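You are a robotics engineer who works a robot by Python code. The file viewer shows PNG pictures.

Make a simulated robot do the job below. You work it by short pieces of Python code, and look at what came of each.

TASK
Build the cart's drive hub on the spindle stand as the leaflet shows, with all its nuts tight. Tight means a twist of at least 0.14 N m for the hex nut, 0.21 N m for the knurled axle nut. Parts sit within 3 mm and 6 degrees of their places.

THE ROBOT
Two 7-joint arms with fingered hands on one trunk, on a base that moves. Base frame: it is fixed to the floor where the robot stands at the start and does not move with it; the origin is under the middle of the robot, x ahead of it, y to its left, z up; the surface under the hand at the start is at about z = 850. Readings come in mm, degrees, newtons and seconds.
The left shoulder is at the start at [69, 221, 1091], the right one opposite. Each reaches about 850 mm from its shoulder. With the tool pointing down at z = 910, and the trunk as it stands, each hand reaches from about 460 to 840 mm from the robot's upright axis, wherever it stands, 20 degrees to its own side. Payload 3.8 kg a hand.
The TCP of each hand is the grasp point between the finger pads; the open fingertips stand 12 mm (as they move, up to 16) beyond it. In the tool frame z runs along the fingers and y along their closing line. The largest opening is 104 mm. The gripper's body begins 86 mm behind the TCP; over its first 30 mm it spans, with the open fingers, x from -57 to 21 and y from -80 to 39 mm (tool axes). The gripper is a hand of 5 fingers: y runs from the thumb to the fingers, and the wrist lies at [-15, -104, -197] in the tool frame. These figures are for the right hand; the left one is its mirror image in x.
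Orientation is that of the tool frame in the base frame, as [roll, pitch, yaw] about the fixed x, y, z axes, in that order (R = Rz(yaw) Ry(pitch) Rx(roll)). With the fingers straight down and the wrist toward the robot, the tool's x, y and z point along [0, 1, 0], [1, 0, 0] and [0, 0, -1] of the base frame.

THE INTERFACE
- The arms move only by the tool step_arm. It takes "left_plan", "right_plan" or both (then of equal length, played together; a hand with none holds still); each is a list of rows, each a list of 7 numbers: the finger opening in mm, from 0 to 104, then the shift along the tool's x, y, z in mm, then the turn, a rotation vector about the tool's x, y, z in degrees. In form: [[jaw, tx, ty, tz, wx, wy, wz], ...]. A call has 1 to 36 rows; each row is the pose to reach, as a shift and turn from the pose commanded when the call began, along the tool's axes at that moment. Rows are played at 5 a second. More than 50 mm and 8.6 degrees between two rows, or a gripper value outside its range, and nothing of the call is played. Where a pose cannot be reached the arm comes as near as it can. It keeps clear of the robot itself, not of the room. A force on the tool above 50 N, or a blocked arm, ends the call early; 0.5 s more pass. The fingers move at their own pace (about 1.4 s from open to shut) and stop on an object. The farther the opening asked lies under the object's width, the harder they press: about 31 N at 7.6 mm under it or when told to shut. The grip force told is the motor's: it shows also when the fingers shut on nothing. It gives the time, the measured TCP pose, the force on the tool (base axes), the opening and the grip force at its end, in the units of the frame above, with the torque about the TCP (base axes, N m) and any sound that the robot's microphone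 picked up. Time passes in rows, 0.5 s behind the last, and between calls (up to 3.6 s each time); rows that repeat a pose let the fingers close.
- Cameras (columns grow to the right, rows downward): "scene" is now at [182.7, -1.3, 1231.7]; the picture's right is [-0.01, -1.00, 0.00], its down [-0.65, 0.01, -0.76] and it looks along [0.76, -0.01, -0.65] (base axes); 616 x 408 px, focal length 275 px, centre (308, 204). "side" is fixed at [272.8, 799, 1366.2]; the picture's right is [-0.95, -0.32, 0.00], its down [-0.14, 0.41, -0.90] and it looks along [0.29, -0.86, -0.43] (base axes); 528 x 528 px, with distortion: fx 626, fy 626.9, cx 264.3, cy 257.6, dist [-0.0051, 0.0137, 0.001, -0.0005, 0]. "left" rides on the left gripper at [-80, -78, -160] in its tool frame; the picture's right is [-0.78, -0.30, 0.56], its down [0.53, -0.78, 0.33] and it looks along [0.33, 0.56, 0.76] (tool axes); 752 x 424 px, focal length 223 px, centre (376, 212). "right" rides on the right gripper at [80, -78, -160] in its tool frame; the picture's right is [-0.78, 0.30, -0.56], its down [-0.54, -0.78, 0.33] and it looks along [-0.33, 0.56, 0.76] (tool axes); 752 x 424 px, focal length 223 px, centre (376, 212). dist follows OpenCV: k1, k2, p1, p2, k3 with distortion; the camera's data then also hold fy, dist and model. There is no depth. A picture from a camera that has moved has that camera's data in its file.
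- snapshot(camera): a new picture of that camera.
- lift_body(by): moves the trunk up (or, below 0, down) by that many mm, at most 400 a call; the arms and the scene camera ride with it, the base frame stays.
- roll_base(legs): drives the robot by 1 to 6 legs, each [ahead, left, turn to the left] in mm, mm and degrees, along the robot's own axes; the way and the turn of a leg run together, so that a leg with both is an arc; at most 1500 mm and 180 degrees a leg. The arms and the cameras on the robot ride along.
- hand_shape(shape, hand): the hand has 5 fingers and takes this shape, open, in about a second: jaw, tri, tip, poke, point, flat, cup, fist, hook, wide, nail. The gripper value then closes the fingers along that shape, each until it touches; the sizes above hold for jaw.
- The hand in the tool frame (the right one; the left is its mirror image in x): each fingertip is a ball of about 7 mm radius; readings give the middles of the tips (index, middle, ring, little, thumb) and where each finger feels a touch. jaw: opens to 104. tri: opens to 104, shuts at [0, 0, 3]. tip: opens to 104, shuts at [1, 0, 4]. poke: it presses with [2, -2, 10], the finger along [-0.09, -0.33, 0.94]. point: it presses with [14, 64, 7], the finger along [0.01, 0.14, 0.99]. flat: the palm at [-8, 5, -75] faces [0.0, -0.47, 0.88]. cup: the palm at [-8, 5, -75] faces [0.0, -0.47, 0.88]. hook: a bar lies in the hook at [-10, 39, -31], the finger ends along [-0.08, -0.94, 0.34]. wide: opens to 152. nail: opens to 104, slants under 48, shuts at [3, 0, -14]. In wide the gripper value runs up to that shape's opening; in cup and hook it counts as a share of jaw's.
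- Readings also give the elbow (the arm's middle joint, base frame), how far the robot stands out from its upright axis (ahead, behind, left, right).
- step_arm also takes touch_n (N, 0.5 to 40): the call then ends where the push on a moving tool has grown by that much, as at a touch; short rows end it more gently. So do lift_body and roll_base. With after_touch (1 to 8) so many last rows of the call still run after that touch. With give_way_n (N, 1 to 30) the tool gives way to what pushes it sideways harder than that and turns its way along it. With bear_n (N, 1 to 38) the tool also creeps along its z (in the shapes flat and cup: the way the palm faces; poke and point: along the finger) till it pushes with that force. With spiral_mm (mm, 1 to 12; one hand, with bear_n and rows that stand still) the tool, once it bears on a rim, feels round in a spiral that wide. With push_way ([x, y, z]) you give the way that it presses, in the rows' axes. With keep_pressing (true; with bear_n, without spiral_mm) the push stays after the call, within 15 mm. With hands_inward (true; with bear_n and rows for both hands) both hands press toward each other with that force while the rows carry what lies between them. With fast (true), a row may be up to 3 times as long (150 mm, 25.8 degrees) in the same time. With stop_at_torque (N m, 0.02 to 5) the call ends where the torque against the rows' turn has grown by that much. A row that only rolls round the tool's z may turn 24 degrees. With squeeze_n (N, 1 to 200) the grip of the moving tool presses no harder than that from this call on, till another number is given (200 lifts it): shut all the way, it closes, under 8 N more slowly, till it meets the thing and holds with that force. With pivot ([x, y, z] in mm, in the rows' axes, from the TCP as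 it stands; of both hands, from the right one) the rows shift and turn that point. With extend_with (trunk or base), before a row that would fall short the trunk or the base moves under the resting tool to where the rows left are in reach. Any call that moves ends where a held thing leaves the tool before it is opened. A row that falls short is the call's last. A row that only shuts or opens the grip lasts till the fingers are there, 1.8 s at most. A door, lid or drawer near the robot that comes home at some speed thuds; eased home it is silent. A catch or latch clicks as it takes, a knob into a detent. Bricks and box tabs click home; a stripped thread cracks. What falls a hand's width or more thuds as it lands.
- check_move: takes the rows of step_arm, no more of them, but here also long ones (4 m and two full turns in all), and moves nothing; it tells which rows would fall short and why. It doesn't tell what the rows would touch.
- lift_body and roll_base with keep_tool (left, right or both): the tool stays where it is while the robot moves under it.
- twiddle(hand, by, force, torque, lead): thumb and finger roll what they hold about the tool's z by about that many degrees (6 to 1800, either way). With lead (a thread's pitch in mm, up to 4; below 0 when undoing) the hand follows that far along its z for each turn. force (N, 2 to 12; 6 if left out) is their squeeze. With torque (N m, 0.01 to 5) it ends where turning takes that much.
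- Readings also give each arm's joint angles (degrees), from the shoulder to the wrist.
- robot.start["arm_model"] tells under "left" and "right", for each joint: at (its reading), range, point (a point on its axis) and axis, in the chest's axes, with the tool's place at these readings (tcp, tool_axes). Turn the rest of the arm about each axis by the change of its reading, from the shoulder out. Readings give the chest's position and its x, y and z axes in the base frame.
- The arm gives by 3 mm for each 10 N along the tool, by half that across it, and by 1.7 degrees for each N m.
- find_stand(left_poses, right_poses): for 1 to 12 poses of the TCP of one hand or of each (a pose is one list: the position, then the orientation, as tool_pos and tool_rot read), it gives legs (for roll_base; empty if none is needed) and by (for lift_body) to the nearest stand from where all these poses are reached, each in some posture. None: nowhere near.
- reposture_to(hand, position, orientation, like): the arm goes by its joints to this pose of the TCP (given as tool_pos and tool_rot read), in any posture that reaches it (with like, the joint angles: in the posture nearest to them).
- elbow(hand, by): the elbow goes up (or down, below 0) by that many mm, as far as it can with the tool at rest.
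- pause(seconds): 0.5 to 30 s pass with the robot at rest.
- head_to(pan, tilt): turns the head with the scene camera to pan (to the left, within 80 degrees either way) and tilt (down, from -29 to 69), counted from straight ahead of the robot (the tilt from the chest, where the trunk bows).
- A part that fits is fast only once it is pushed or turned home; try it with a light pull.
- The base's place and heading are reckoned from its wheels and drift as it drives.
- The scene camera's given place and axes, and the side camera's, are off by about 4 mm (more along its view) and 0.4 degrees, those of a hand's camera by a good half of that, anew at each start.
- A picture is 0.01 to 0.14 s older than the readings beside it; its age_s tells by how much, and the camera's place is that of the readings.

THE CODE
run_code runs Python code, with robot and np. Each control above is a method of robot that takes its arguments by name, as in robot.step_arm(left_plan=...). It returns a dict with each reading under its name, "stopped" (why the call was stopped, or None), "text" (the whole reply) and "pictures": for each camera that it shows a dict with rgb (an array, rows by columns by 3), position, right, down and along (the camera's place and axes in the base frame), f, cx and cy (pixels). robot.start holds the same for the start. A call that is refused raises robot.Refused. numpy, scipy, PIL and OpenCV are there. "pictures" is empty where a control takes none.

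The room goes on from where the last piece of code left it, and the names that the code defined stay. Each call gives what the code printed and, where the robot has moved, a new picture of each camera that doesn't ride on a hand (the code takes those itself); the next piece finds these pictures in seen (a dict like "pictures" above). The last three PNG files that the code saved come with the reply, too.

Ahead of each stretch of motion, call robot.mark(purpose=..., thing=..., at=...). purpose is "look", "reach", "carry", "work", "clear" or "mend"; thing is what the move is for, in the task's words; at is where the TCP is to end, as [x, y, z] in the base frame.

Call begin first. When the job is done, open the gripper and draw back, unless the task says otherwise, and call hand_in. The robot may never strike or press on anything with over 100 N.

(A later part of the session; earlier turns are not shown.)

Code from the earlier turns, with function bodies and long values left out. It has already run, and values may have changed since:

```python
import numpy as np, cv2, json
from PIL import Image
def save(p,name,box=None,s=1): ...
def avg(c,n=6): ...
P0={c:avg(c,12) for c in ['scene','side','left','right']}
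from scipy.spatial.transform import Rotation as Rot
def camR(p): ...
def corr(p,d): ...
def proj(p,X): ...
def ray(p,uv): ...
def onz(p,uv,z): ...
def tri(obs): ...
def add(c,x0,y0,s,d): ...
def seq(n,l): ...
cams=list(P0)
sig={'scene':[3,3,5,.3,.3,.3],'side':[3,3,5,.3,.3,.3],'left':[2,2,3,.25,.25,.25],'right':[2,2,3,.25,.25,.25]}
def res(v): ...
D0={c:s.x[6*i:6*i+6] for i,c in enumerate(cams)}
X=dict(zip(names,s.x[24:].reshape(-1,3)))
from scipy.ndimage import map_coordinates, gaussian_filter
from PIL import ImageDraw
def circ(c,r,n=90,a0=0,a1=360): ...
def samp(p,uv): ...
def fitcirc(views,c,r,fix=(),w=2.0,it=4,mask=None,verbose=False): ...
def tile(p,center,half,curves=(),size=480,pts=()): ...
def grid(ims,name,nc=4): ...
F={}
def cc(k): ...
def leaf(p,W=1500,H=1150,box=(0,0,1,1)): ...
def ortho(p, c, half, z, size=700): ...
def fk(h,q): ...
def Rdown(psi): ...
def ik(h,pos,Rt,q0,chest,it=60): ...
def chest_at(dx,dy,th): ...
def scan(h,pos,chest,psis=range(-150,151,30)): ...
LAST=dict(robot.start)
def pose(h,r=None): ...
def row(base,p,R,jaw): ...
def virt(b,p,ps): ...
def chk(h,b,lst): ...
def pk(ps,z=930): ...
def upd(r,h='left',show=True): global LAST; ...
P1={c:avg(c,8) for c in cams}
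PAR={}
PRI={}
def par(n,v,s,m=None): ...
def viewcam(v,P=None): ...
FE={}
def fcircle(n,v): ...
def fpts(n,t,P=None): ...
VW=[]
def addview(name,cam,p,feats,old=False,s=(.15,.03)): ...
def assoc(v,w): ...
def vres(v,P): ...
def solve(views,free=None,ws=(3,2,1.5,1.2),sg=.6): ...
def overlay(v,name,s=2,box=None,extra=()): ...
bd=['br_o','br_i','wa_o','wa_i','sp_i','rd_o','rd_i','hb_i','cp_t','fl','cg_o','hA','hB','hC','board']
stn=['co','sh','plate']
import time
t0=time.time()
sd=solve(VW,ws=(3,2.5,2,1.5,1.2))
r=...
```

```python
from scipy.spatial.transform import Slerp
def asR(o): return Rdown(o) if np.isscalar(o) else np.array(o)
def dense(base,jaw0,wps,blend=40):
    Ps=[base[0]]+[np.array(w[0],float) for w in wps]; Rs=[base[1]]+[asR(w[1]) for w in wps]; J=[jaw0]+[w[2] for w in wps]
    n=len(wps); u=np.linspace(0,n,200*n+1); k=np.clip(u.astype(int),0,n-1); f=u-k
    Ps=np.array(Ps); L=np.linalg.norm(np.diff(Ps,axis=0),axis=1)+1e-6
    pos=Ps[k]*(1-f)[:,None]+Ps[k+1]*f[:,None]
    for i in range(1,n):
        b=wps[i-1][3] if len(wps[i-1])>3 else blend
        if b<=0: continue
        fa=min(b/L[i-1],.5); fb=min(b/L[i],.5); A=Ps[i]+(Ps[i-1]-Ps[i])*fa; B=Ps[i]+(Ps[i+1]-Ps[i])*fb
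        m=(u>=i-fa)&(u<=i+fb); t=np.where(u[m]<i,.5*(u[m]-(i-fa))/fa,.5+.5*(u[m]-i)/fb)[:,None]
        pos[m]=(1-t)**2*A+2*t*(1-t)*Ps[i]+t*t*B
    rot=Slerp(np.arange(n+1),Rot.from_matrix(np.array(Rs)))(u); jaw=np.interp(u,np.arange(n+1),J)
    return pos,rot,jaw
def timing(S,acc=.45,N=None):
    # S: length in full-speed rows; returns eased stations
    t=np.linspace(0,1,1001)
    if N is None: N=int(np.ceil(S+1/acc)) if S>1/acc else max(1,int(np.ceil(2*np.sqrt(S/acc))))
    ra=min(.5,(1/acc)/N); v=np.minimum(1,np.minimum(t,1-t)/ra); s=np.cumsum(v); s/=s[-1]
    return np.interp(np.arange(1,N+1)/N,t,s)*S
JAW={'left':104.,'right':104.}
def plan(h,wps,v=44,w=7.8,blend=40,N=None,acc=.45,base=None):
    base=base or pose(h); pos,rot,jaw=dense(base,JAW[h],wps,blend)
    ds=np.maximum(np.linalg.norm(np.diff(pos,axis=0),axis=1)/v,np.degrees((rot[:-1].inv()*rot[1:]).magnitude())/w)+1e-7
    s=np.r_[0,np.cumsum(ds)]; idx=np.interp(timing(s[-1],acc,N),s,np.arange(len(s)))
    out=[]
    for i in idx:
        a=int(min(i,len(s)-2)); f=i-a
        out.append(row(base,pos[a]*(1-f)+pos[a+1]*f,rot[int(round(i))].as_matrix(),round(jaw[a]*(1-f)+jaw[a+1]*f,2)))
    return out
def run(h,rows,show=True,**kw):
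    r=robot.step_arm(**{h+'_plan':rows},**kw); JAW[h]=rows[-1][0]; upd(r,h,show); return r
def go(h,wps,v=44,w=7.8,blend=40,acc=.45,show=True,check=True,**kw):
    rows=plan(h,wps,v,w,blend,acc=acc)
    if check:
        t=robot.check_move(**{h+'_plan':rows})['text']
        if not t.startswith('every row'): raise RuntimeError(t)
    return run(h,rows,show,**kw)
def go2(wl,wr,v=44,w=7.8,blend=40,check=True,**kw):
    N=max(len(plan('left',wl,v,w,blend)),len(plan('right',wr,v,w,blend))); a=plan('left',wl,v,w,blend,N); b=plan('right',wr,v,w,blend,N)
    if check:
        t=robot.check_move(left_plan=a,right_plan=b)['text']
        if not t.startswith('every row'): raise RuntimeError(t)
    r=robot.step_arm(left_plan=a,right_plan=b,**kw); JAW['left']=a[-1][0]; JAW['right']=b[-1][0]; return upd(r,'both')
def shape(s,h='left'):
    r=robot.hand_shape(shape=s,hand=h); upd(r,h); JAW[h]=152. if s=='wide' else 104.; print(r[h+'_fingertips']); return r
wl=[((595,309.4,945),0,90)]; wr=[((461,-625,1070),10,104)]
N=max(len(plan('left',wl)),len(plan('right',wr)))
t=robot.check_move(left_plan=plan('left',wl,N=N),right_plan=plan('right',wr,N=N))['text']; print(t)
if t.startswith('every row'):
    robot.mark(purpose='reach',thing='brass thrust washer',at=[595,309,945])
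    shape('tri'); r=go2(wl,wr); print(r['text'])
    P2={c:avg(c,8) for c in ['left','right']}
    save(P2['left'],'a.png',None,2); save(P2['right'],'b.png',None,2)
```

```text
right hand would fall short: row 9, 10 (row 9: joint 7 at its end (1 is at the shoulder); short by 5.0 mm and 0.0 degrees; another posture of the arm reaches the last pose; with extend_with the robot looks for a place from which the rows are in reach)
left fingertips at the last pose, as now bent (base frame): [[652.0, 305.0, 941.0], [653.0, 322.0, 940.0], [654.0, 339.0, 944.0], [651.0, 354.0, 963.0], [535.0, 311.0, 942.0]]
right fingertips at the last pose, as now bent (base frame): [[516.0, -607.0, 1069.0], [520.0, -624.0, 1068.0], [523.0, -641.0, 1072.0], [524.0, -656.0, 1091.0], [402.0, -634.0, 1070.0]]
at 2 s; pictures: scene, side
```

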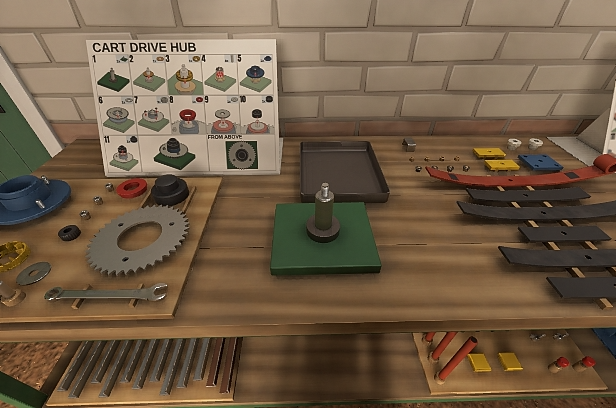

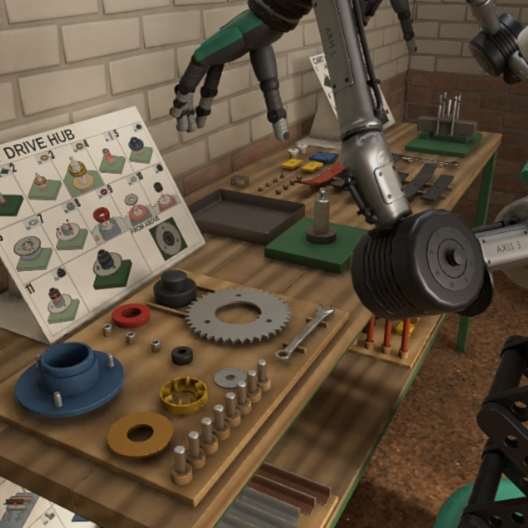

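```python
wl=[((595,309.4,945),0,90)]; wr=[((470,-605,1110),-6,104)]
N=max(len(plan('left',wl)),len(plan('right',wr)))
t=robot.check_move(left_plan=plan('left',wl,N=N),right_plan=plan('right',wr,N=N))['text']; print(t)
if t.startswith('every row'):
    robot.mark(purpose='reach',thing='brass thrust washer',at=[595,309,945])
    shape('tri'); r=go2(wl,wr); print(r['text'])
    P2={c:avg(c,8) for c in ['left','right']}
    save(P2['left'],'a.png',None,2); save(P2['right'],'b.png',None,2)
```

```text
every row is in reach
left fingertips at the last pose, as now bent (base frame): [[652.0, 305.0, 941.0], [653.0, 322.0, 940.0], [654.0, 339.0, 944.0], [651.0, 354.0, 963.0], [535.0, 311.0, 942.0]]
right fingertips at the last pose, as now bent (base frame): [[528.0, -603.0, 1109.0], [527.0, -620.0, 1108.0], [525.0, -637.0, 1112.0], [522.0, -652.0, 1131.0], [411.0, -597.0, 1110.0]]
t 2.8 stopped: None
  left [545.2, 117.1, 1189.2] [180.0, 0.0, 79.8] F [0.0, 1.2, -0.2] M [0.0, -0.01, -0.03] gap 101.8 grip 0.0
[[-9.1, 57.9, 2.9], [8.6, 59.5, 4.1], [24.4, -7.5, -49.7], [36.8, -9.0, -55.4], [0.6, -59.7, 2.5]]
t 6.1 stopped: None
  left [595.3, 309.3, 946.3] [-179.8, 0.0, 89.9] F [0.0, -0.7, 0.5] M [0.03, 0.0, -0.01] gap 92.5 grip 0.0
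  right [470.3, -604.1, 1113.1] [179.9, 0.0, 84.1] F [-0.4, 0.5, 0.7] M [-0.01, 0.0, -0.03] gap 103.5 grip 0.0
time_s: 6.1
left_tool_pos: [595.3, 309.3, 946.3]
left_tool_rot: [-179.8, 0.0, 89.9]
left_force: [0.0, -0.7, 0.5]
left_moment: [0.03, 0.0, -0.01]
left_finger_gap: 92.5
left_grasp_force: 0.0
left_shape: tri
left_fingertips: [[-7.2, 48.1, 5.1], [9.0, 51.8, 4.1], [25.8, -7.6, -55.5], [37.0, -7.8, -62.2], [0.1, -53.1, 2.6]]
left_joint angles: [71.2, 101.8, -56.8, 93.8, 93.4, -56.0, 4.9]
left_elbow: [160.8, 318.1, 1126.4]
right_tool_pos: [470.3, -604.1, 1113.1]
right_tool_rot: [179.9, 0.0, 84.1]
right_force: [-0.4, 0.5, 0.7]
right_moment: [-0.01, 0.0, -0.03]
right_finger_gap: 103.5
right_grasp_force: 0.0
right_shape: jaw
right_fingertips: [[5.7, 58.3, 3.1], [-11.5, 59.0, 4.0], [-28.0, 59.4, 0.5], [-42.2, 56.1, -18.8], [0.0, -58.0, 2.2]]
right_joint angles: [117.6, 74.8, -70.9, 104.2, -93.3, 88.7, -155.0]
right_elbow: [101.1, -695.3, 1130.2]
left joints allow a turn about the tool's z of: [90.0, -90.0]
right joints allow a turn about the tool's z of: [120.0, -10.0]
trunk travel left (down, up): [-175.0, 281.0]
robot x, y, heading: [25.8, -176.5, -9.9]
stands out: [589.0, 358.0, 645.0, 563.0]
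chest position: [55.7, -183.0, 1101.9]
chest axes: [[0.9636, -0.1725, -0.2041], [0.1762, 0.9844, 0.0], [0.2009, -0.036, 0.979]]
head pan, tilt: [-0.9, 28.6]
at 6 s; pictures: scene, side, a.png, b.png
```

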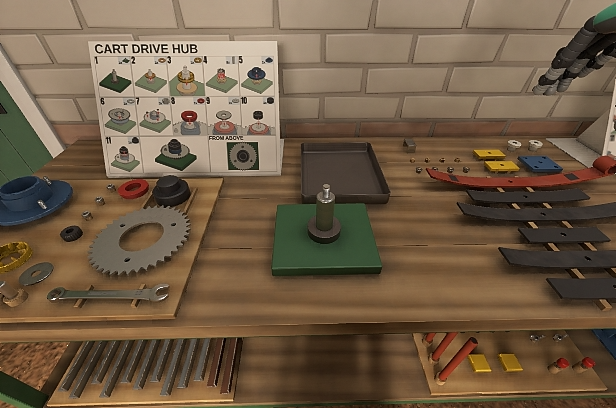

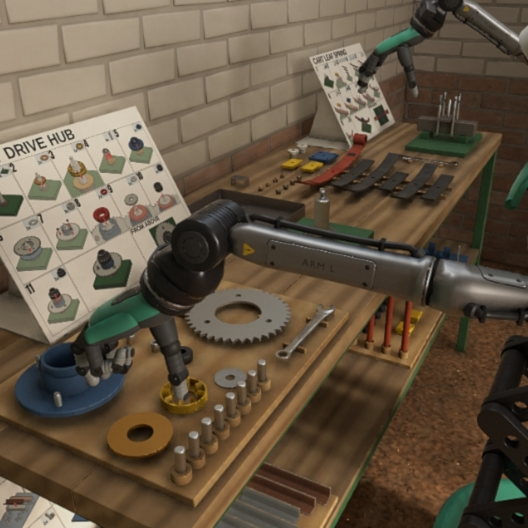

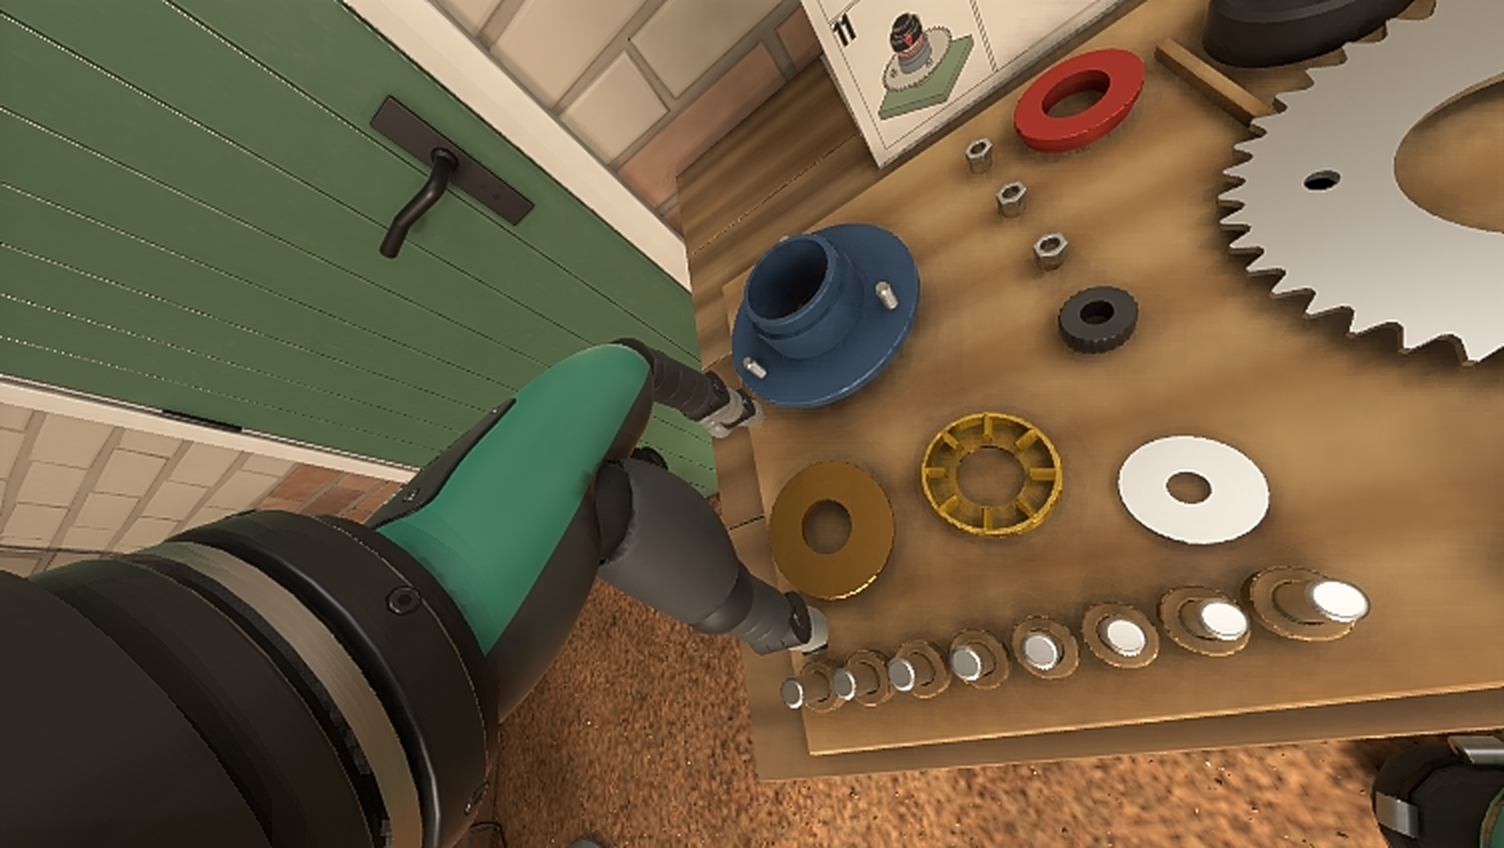

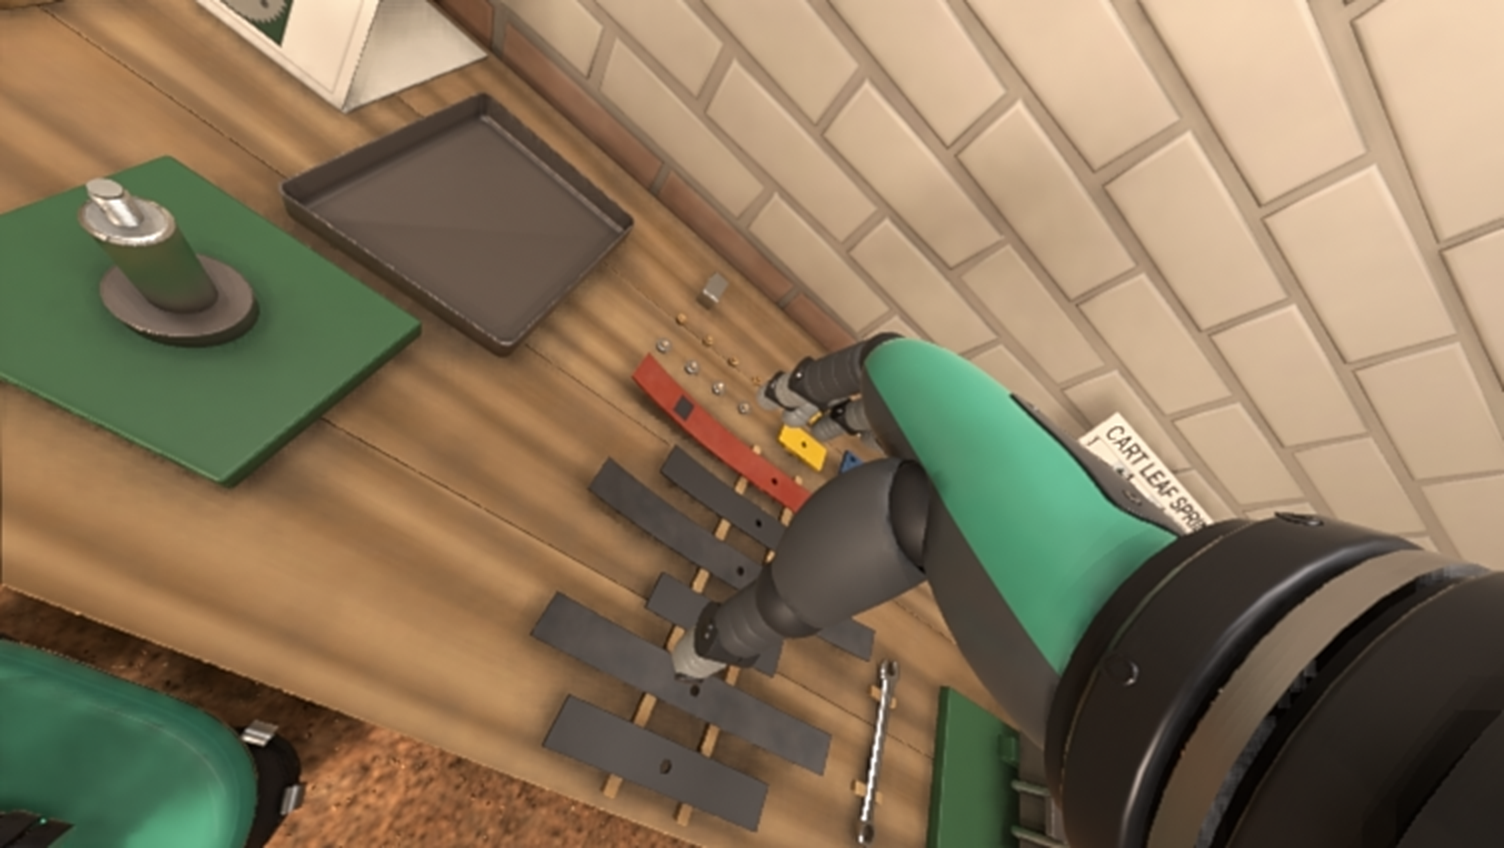

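```python
P2['scene']=avg('scene',4)
o=np.array([-1.2,2.2,-0.8])
for i in range(1,9): fcircle(f'r{i}',[*(X[f'r{i}']+o),5.6])
fcircle('kn_i',[*(X['kn']+o),5]); fcircle('kn_o',[*(X['kn']+o),13.5]); fcircle('cg_t',[*PAR['cg_o'][:3],29.3]); fcircle('cg_h',[*PAR['cg_o'][:2],866,15.2])
rl=[f'r{i}' for i in range(1,9)]
for v in VW:
    if v['name'] in('sc0','si0','l0','r0'): v['feats']+=['kn_o']
v=addview('l2','left',P2['left'],['br_o','br_i','wa_o','wa_i','rd_o','rd_i','hb_i','fl','cg_o','hA','kn_i','kn_o','cg_h']+rl)
addview('r2','right',P2['right'],stn); addview('sc2','scene',P2['scene'],[f for f in bd if f[:2] not in('br','cg','bo')]+stn)
for n in rl+['kn_i','cg_h']: PRI[n][1][2]=.5
sd=solve(VW,ws=(3,2.5,2,1.5,1.2))
for n in sd:
    if n[0]!='e': print(n,PAR[n],sd[n])
for w in VW: r=vres(w,PAR); print(w['name'],len(r),np.round(np.median(abs(r)),2),PAR['e'+w['name']])
overlay(v,'a.png',4.5,(360,10,720,380))
q=viewcam(v)
grid([ortho(q,PAR['cg_o'],36,PAR['cg_o'][2],800),ortho(q,PAR['cg_o'],36,866,800)],'b.png')
grid([ortho(q,X[f'n{i}']+o,14,877.5,400) for i in (1,2,3)]+[ortho(q,PAR['kn_o'],20,877.5,400)]+[ortho(q,PAR[f'r{i}'],16,902,400) for i in (5,6,7,8)],'c.png')
```

```text
Dleft [-1.08  1.57 -3.12 -0.03 -0.16  0.02] [1.24 1.18 1.29 0.06 0.07 0.07]
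Dright [-0.78  0.07  2.08 -0.05  0.2   0.12] [1.27 1.27 1.49 0.08 0.09 0.07]
Dscene [ 0.1  -0.58 -5.94 -0.08 -0.03 -0.07] [1.22 1.2  1.42 0.08 0.06 0.05]
Dside [-3.82 -0.91 -4.02  0.13 -0.22 -0.12] [1.45 1.53 1.55 0.07 0.08 0.08]
br_i [597.15 312.6  873.79  15.21] [1.24 1.24 1.3  0.1 ]
br_o [597.09 312.41 873.4   37.89] [1.24 1.23 1.3  0.09]
cg_h [582.47 226.5  866.    15.21] [1.22 1.22 0.5  0.14]
cg_o [582.76 226.61 875.07  27.46] [1.22 1.21 1.3  0.08]
co [ 537.7  -306.23  889.38   29.73] [1.31 1.22 1.32 0.08]
cp_t [713.04 -13.11 902.15  21.59] [1.29 1.24 1.31 0.13]
fl [728.61 257.79 880.11  68.07] [1.29 1.26 1.31 0.12]
hA [623.49  58.83 873.62   4.47] [1.24 1.21 1.3  0.1 ]
hB [608.19 -33.83 873.56   4.26] [1.27 1.22 1.32 0.14]
hC [535.75  25.94 873.79   4.36] [1.24 1.2  1.3  0.12]
hb_i [729.88 257.59 917.65  28.51] [1.31 1.27 1.31 0.15]
kn_i [622.54 147.67 877.57   6.18] [1.28 1.32 0.5  0.14]
kn_o [623.38 146.7  874.69  14.6 ] [1.25 1.22 1.34 0.12]
odo [-0.73  4.08 -0.06] [0.44 0.61 0.04]
plate [ 537.78 -306.27  872.84   -9.45   79.25   89.5 ] [1.32 1.23 1.32 0.1  0.14 0.14]
r1 [526.69 348.73 902.39   5.52] [1.22 1.49 0.5  0.18]
r2 [522.79 323.42 902.56   5.71] [1.23 1.41 0.5  0.21]
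r3 [518.84 298.   902.33   5.76] [1.21 1.33 0.5  0.15]
r4 [513.81 272.29 902.43   5.06] [1.21 1.28 0.5  0.14]
r5 [509.75 246.51 902.35   5.02] [1.21 1.24 0.5  0.13]
r6 [504.3  219.42 901.8    6.62] [1.21 1.22 0.5  0.11]
r7 [500.28 194.69 901.83   5.82] [1.22 1.23 0.5  0.11]
r8 [497.24 169.61 901.84   4.79] [1.22 1.25 0.5  0.07]
rd_i [746.4   72.97 874.28  15.51] [1.29 1.26 1.31 0.1 ]
rd_o [746.1   72.95 873.8   29.84] [1.29 1.25 1.31 0.09]
sh [ 538.06 -306.1   955.46   14.83] [1.29 1.22 1.31 0.1 ]
sp_i [589.15  16.95 873.59  36.48] [1.24 1.2  1.29 0.08]
wa_i [542.63 167.59 864.75   6.42] [1.21 1.2  1.31 0.08]
wa_o [542.58 167.63 864.68  21.65] [1.21 1.2  1.29 0.06]
sc0 444 0.21 [ 0.05 -0.04 -0.01  0.02  0.02  0.01]
si0 555 0.19 [-0.01 -0.   -0.    0.   -0.   -0.  ]
l0 428 0.2 [-0.06  0.04  0.06 -0.02 -0.04  0.  ]
r0 422 0.22 [-0.01  0.09  0.03 -0.03  0.01 -0.03]
sc1 360 0.2 [-0.02  0.03 -0.01 -0.01 -0.01 -0.  ]
l1 340 0.21 [ 0.04 -0.08 -0.02  0.03  0.02 -0.02]
r1 332 0.2 [ 0.03 -0.13 -0.03  0.04  0.    0.04]
l2 763 0.2 [ 0.02  0.05 -0.05 -0.01  0.01  0.02]
r2 159 0.2 [-0.03  0.04 -0.   -0.   -0.   -0.01]
sc2 365 0.21 [-0.03  0.02  0.01 -0.01 -0.01 -0.01]
at 6 s; pictures: a.png, b.png, c.png
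```

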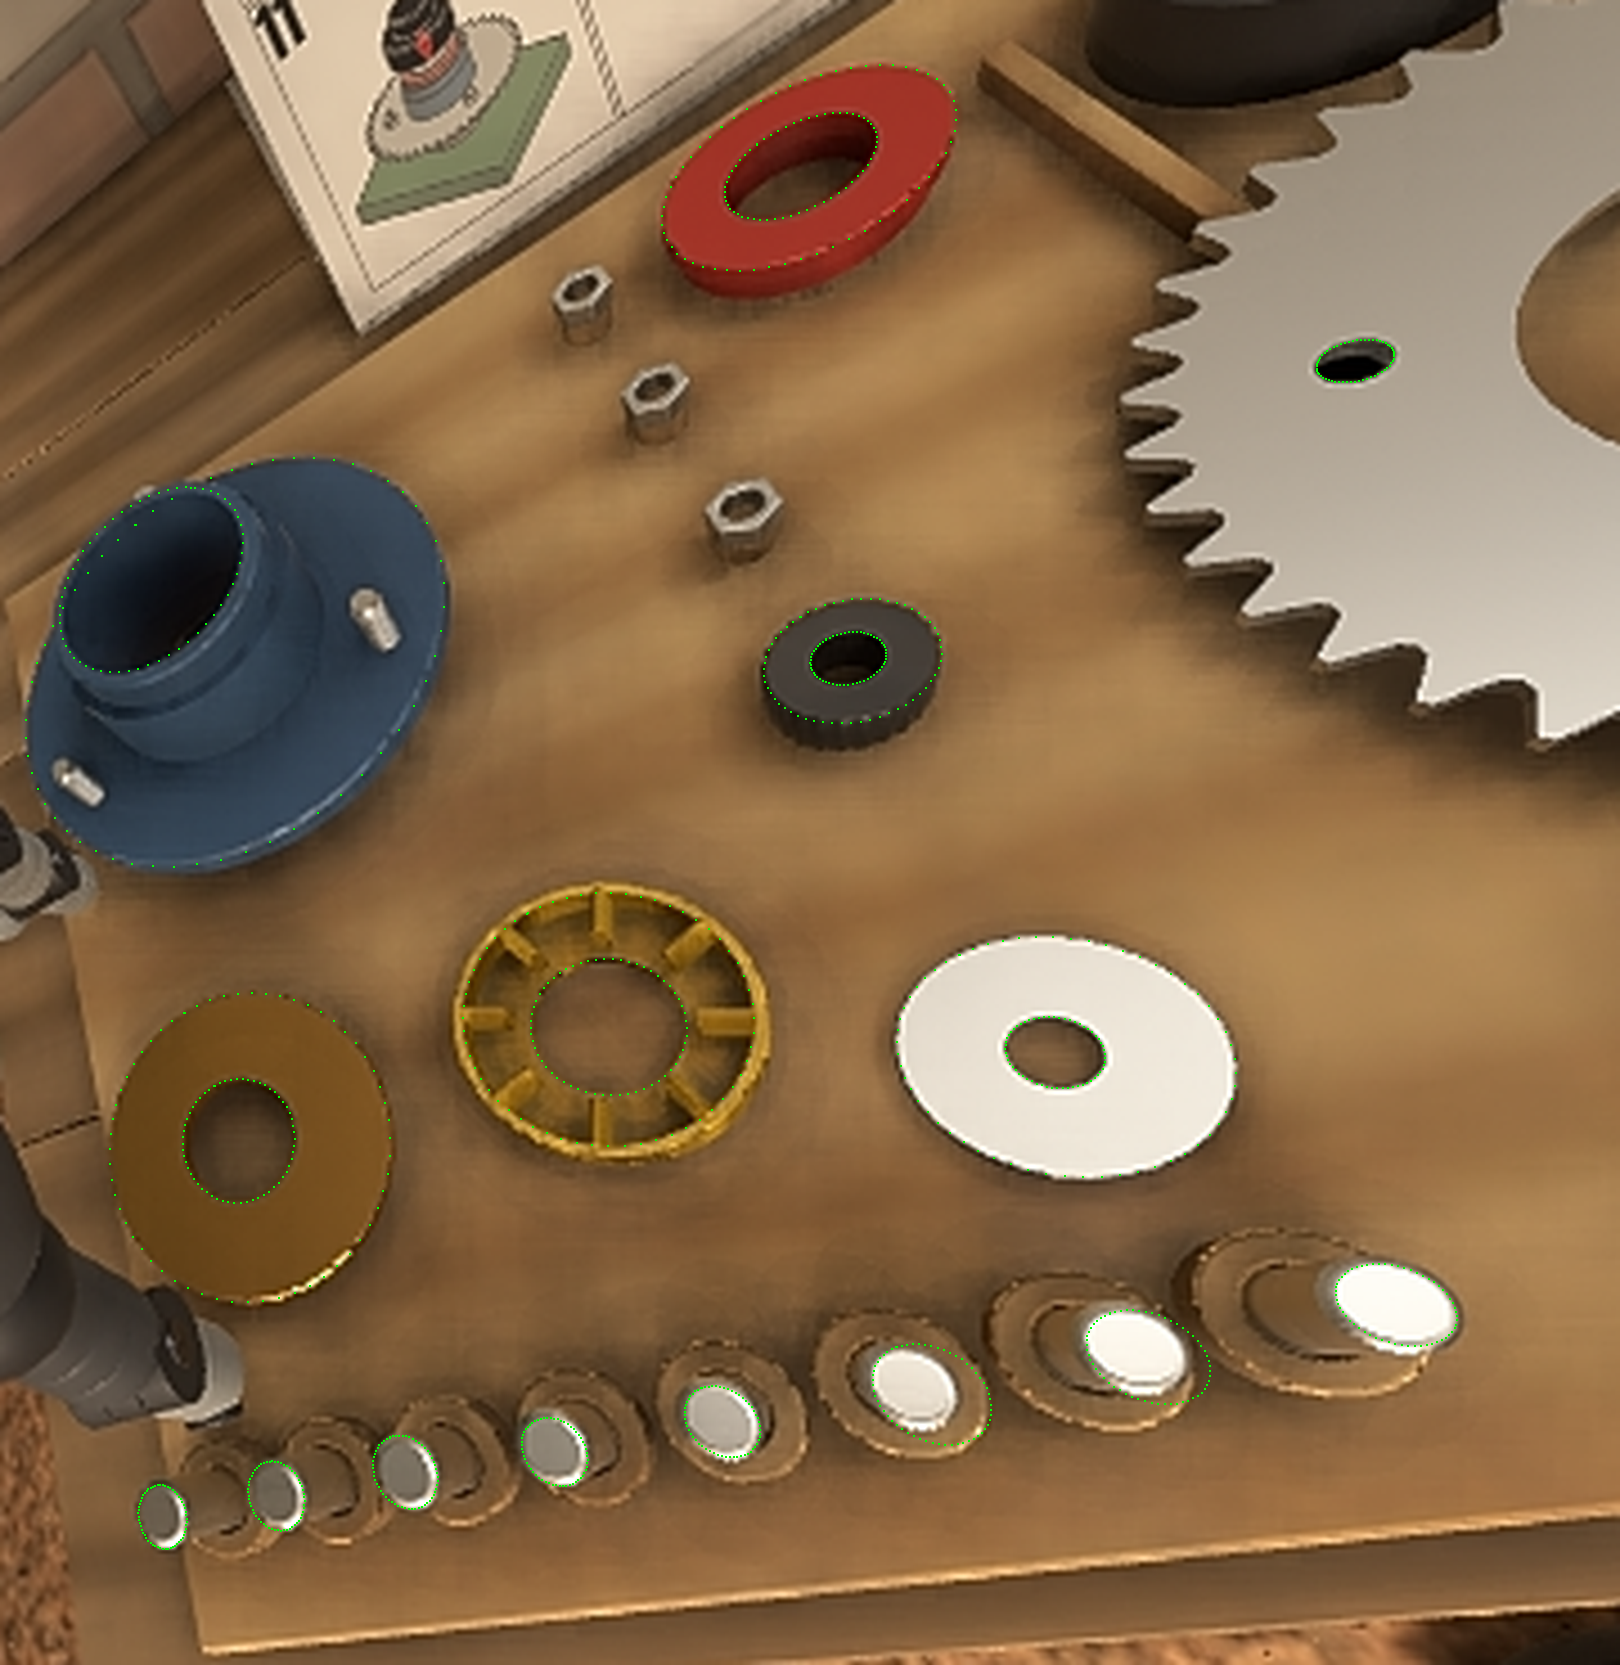

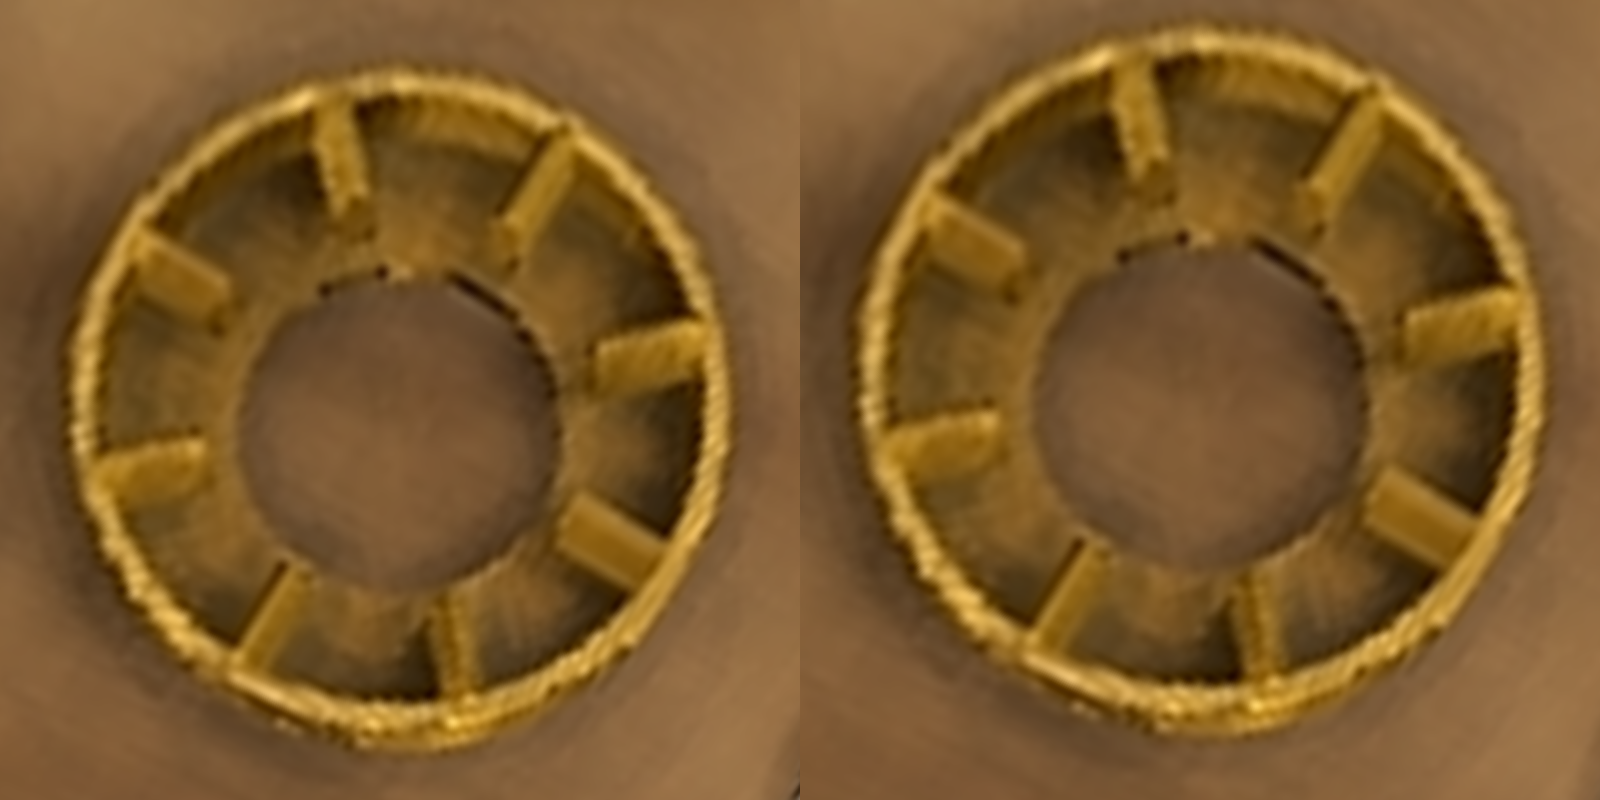

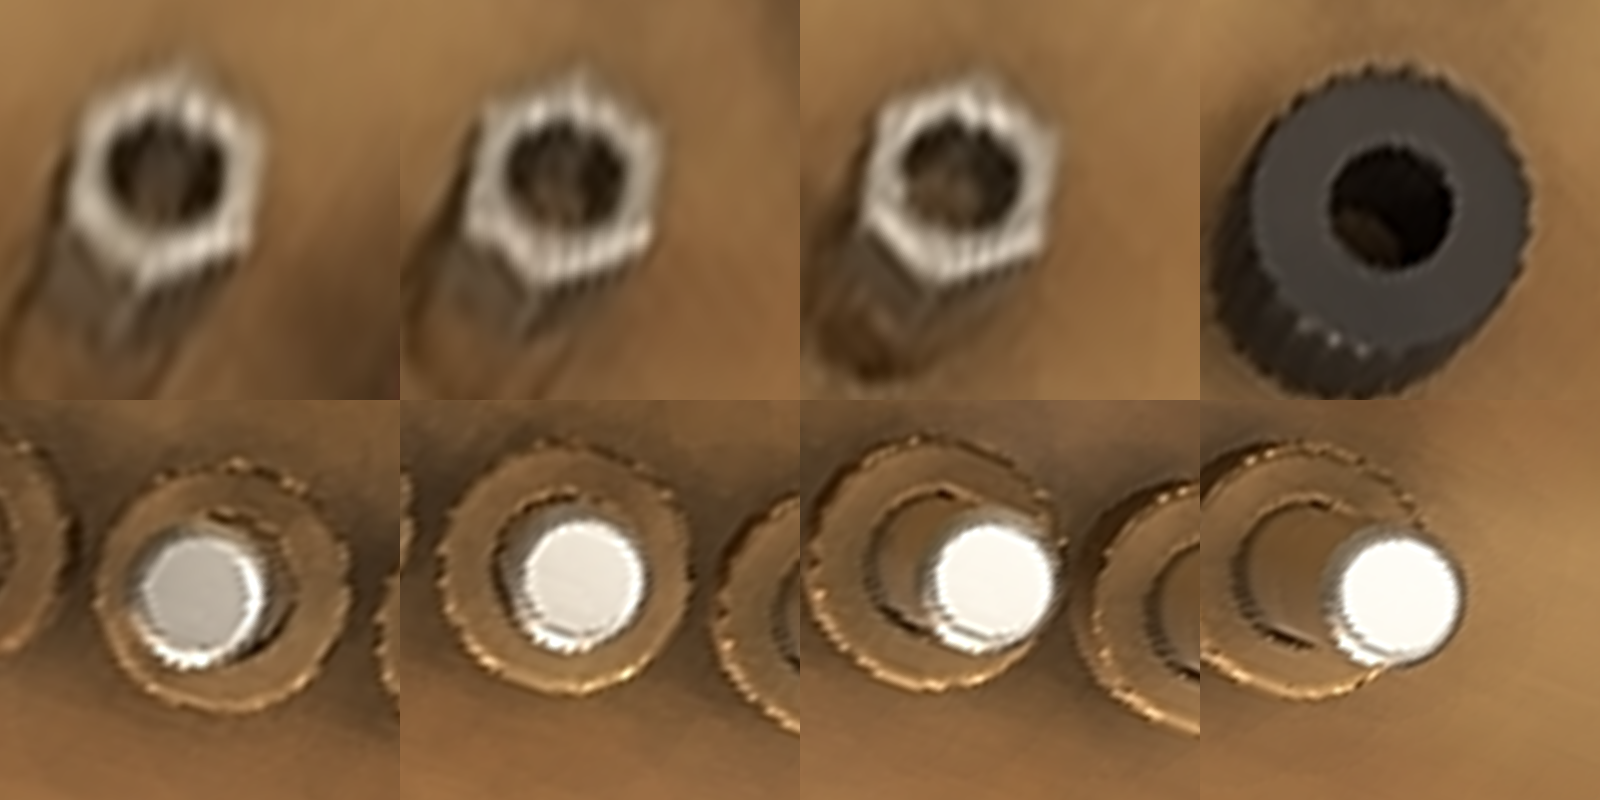

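```python
v['feats']=[f for f in v['feats'] if f not in rl+['kn_i','cg_h']]
sd=solve(VW,ws=(1.5,1.2)); print({k:PAR[k] for k in ['Dleft','br_o','br_i','wa_o','co','sh']})
b=(PAR['br_o'][:3]+PAR['br_i'][:3])/2
def grip(h,jaw,n=None,show=True,reps=1,**kw):
    if n is not None: kw['squeeze_n']=n
    r=run(h,[[jaw,0,0,0,0,0,0]]*reps,show,**kw)
    if show: print('  tips',r[h+'_fingertips'],[l for l in r['text'].split('\n') if 'touch' in l or 'sound' in l or 'heard' in l])
    return r
tgt=[b[0],b[1],b[2]-1.5+3.8]
robot.mark(purpose='reach',thing='brass thrust washer',at=tgt)
r=go('left',[([b[0],b[1],915],0,90),(tgt,0,90)],v=25,blend=15); print(r['left_fingertips'])
r=grip('left',60,12)
P3=avg('left',4); save(P3,'a.png',(300,120,560,380),4)
```

```text
{'Dleft': array([-1.1 ,  1.53, -3.06, -0.03, -0.17,  0.02]), 'br_o': array([597.2 , 312.48, 873.32,  37.89]), 'br_i': array([597.27, 312.67, 873.7 ,  15.21]), 'wa_o': array([542.7 , 167.68, 864.6 ,  21.65]), 'co': array([ 537.85, -306.21,  889.32,   29.73]), 'sh': array([ 538.19, -306.09,  955.48,   14.9 ])}
t 7.6 stopped: None
  left [596.6, 310.4, 875.5] [-179.8, 0.0, 89.9] F [-0.4, 0.6, -0.2] M [0.01, 0.02, -0.03] gap 92.5 grip 0.2
[[-7.2, 48.1, 5.1], [9.0, 51.8, 4.1], [25.8, -7.6, -55.5], [37.0, -7.8, -62.2], [0.1, -53.1, 2.6]]
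t 8.9 stopped: None
  left [596.6, 310.4, 875.7] [-179.9, 0.0, 89.9] F [0.2, -0.2, 0.7] M [0.02, -0.02, 0.03] gap 67.6 grip 12.1
  tips [[-8.6, 42.0, 3.3], [8.7, 41.5, 4.4], [24.7, -7.2, -60.3], [35.6, -7.8, -65.7], [-0.2, -40.8, 3.0]] ['left_touch: [[-6.4, 38.7, 4.1], [7.6, 37.2, 4.2], -, -, [-0.1, -36.5, 2.4]]']
at 9 s; pictures: scene, side, a.png
```

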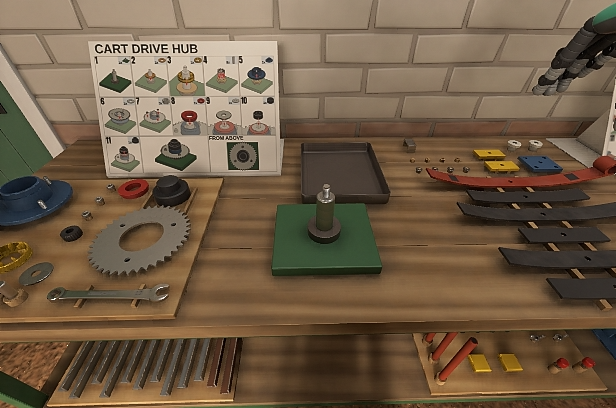

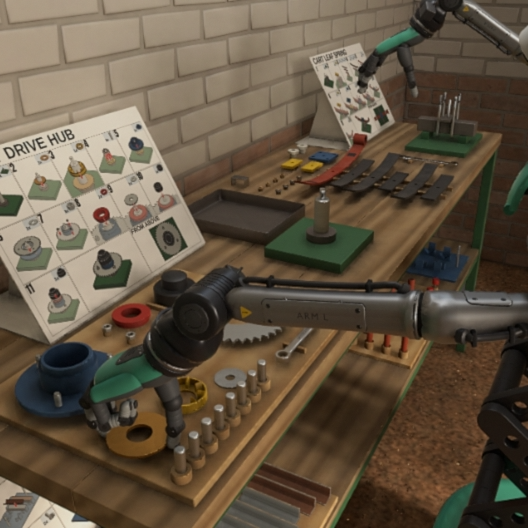

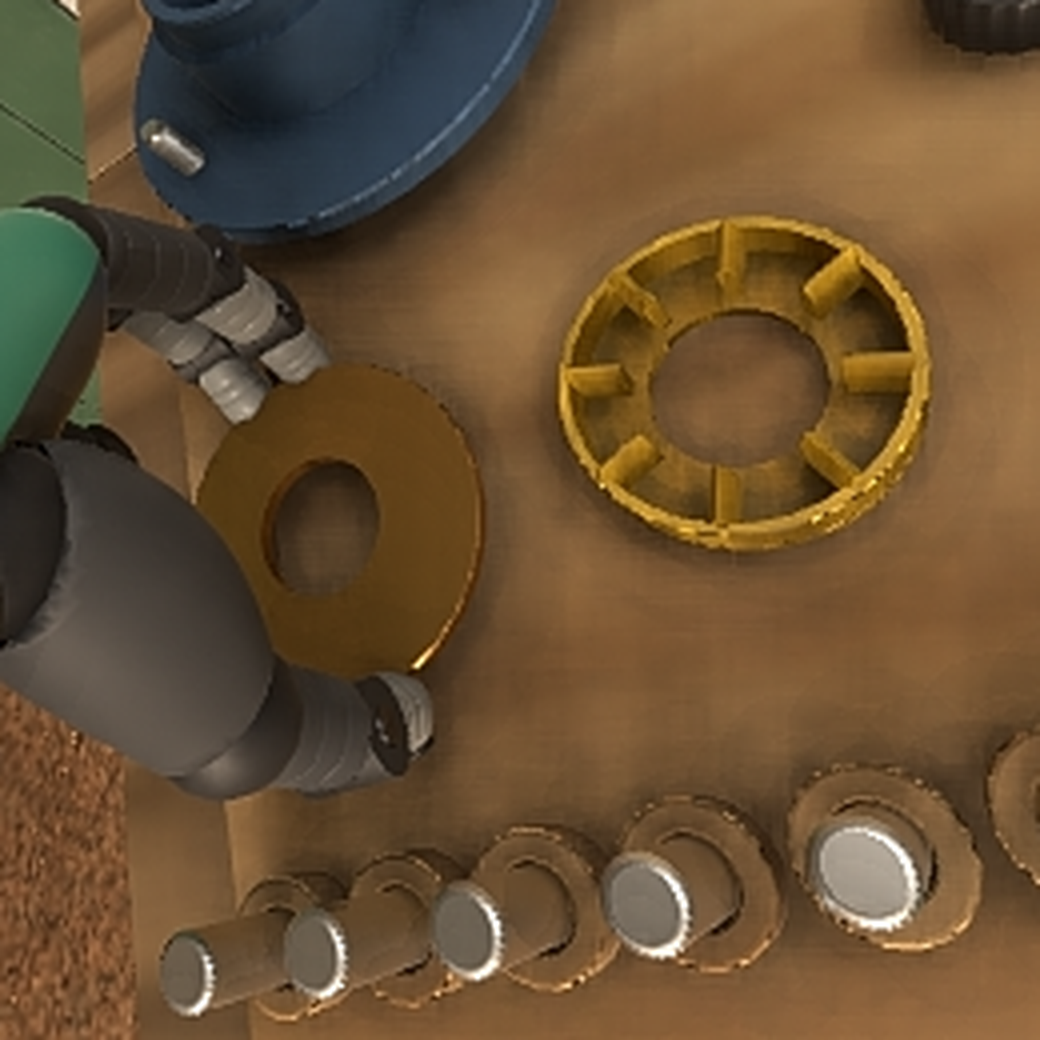

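```python
def snap(c,n=6):
    ims=[]
    for i in range(n):
        r=robot.snapshot(camera=c); p=r['pictures'][c]; ims.append(p['rgb'].astype(np.float32))
    q=dict(p); q['rgb']=np.clip(np.mean(ims,0)+.5,0,255).astype(np.uint8)
    if 'left_tool_pos' in r: upd(r,show=False)
    q['pl']=pose('left'); q['pr']=pose('right'); return q
addview('l3','left',P3,['cg_o','fl'])
p0=pose('left')[0]
robot.mark(purpose='carry',thing='brass thrust washer',at=[538,-306,995])
r=go('left',[([p0[0],p0[1],960],0,60),([545,-180,1020],-35,60),([538,-306,997],-45,60)],blend=60)
print(r['text'])
P4={c:snap(c) for c in ['left','right','scene']}
save(P4['left'],'a.png',(300,100,620,424),4); save(P4['right'],'b.png',(0,0,300,260),4)
```

```text
t 13.0 stopped: None
  left [540.1, -305.6, 996.5] [179.8, -0.1, 45.2] F [-0.5, 0.8, -2.2] M [-0.02, 0.0, -0.01] gap 67.2 grip 12.0
time_s: 13.0
left_tool_pos: [540.1, -305.6, 996.5]
left_tool_rot: [179.8, -0.1, 45.2]
left_force: [-0.5, 0.8, -2.2]
left_moment: [-0.02, 0.0, -0.01]
left_finger_gap: 67.2
left_grasp_force: 12.0
left_shape: tri
left_fingertips: [[-8.6, 42.0, 3.3], [8.7, 41.5, 4.4], [25.0, -5.4, -64.6], [36.5, -6.5, -70.6], [-0.2, -40.8, 3.0]]
left_touch: [[-6.9, 38.1, 4.4], [7.8, 36.9, 3.5], -, -, [1.5, -36.0, 2.8]]
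left_joint angles: [92.0, 24.4, -62.6, 102.4, 62.7, -84.9, 36.1]
left_elbow: [419.9, 75.3, 1058.2]
right_tool_pos: [470.3, -604.1, 1112.8]
right_tool_rot: [179.9, 0.1, 84.1]
right_force: [0.5, 0.1, 0.4]
right_moment: [0.0, -0.01, 0.02]
right_finger_gap: 103.5
right_grasp_force: 0.2
right_shape: jaw
right_fingertips: [[5.7, 58.3, 3.1], [-11.5, 59.0, 4.0], [-28.0, 59.4, 0.5], [-42.2, 56.1, -18.8], [0.0, -58.0, 2.2]]
right_joint angles: [117.6, 74.8, -70.9, 104.1, -93.4, 88.7, -154.9]
right_elbow: [101.1, -695.3, 1130.2]
left joints allow a turn about the tool's z of: [120.0, -140.0]
trunk travel left (down, up): [-175.0, 281.0]
robot x, y, heading: [25.8, -176.5, -9.9]
stands out: [596.0, 358.0, 389.0, 563.0]
chest position: [55.6, -183.0, 1101.5]
chest axes: [[0.9636, -0.1725, -0.2043], [0.1762, 0.9844, 0.0], [0.2011, -0.036, 0.9789]]
head pan, tilt: [-0.9, 28.6]
at 13 s; pictures: scene, side, a.png, b.png
```

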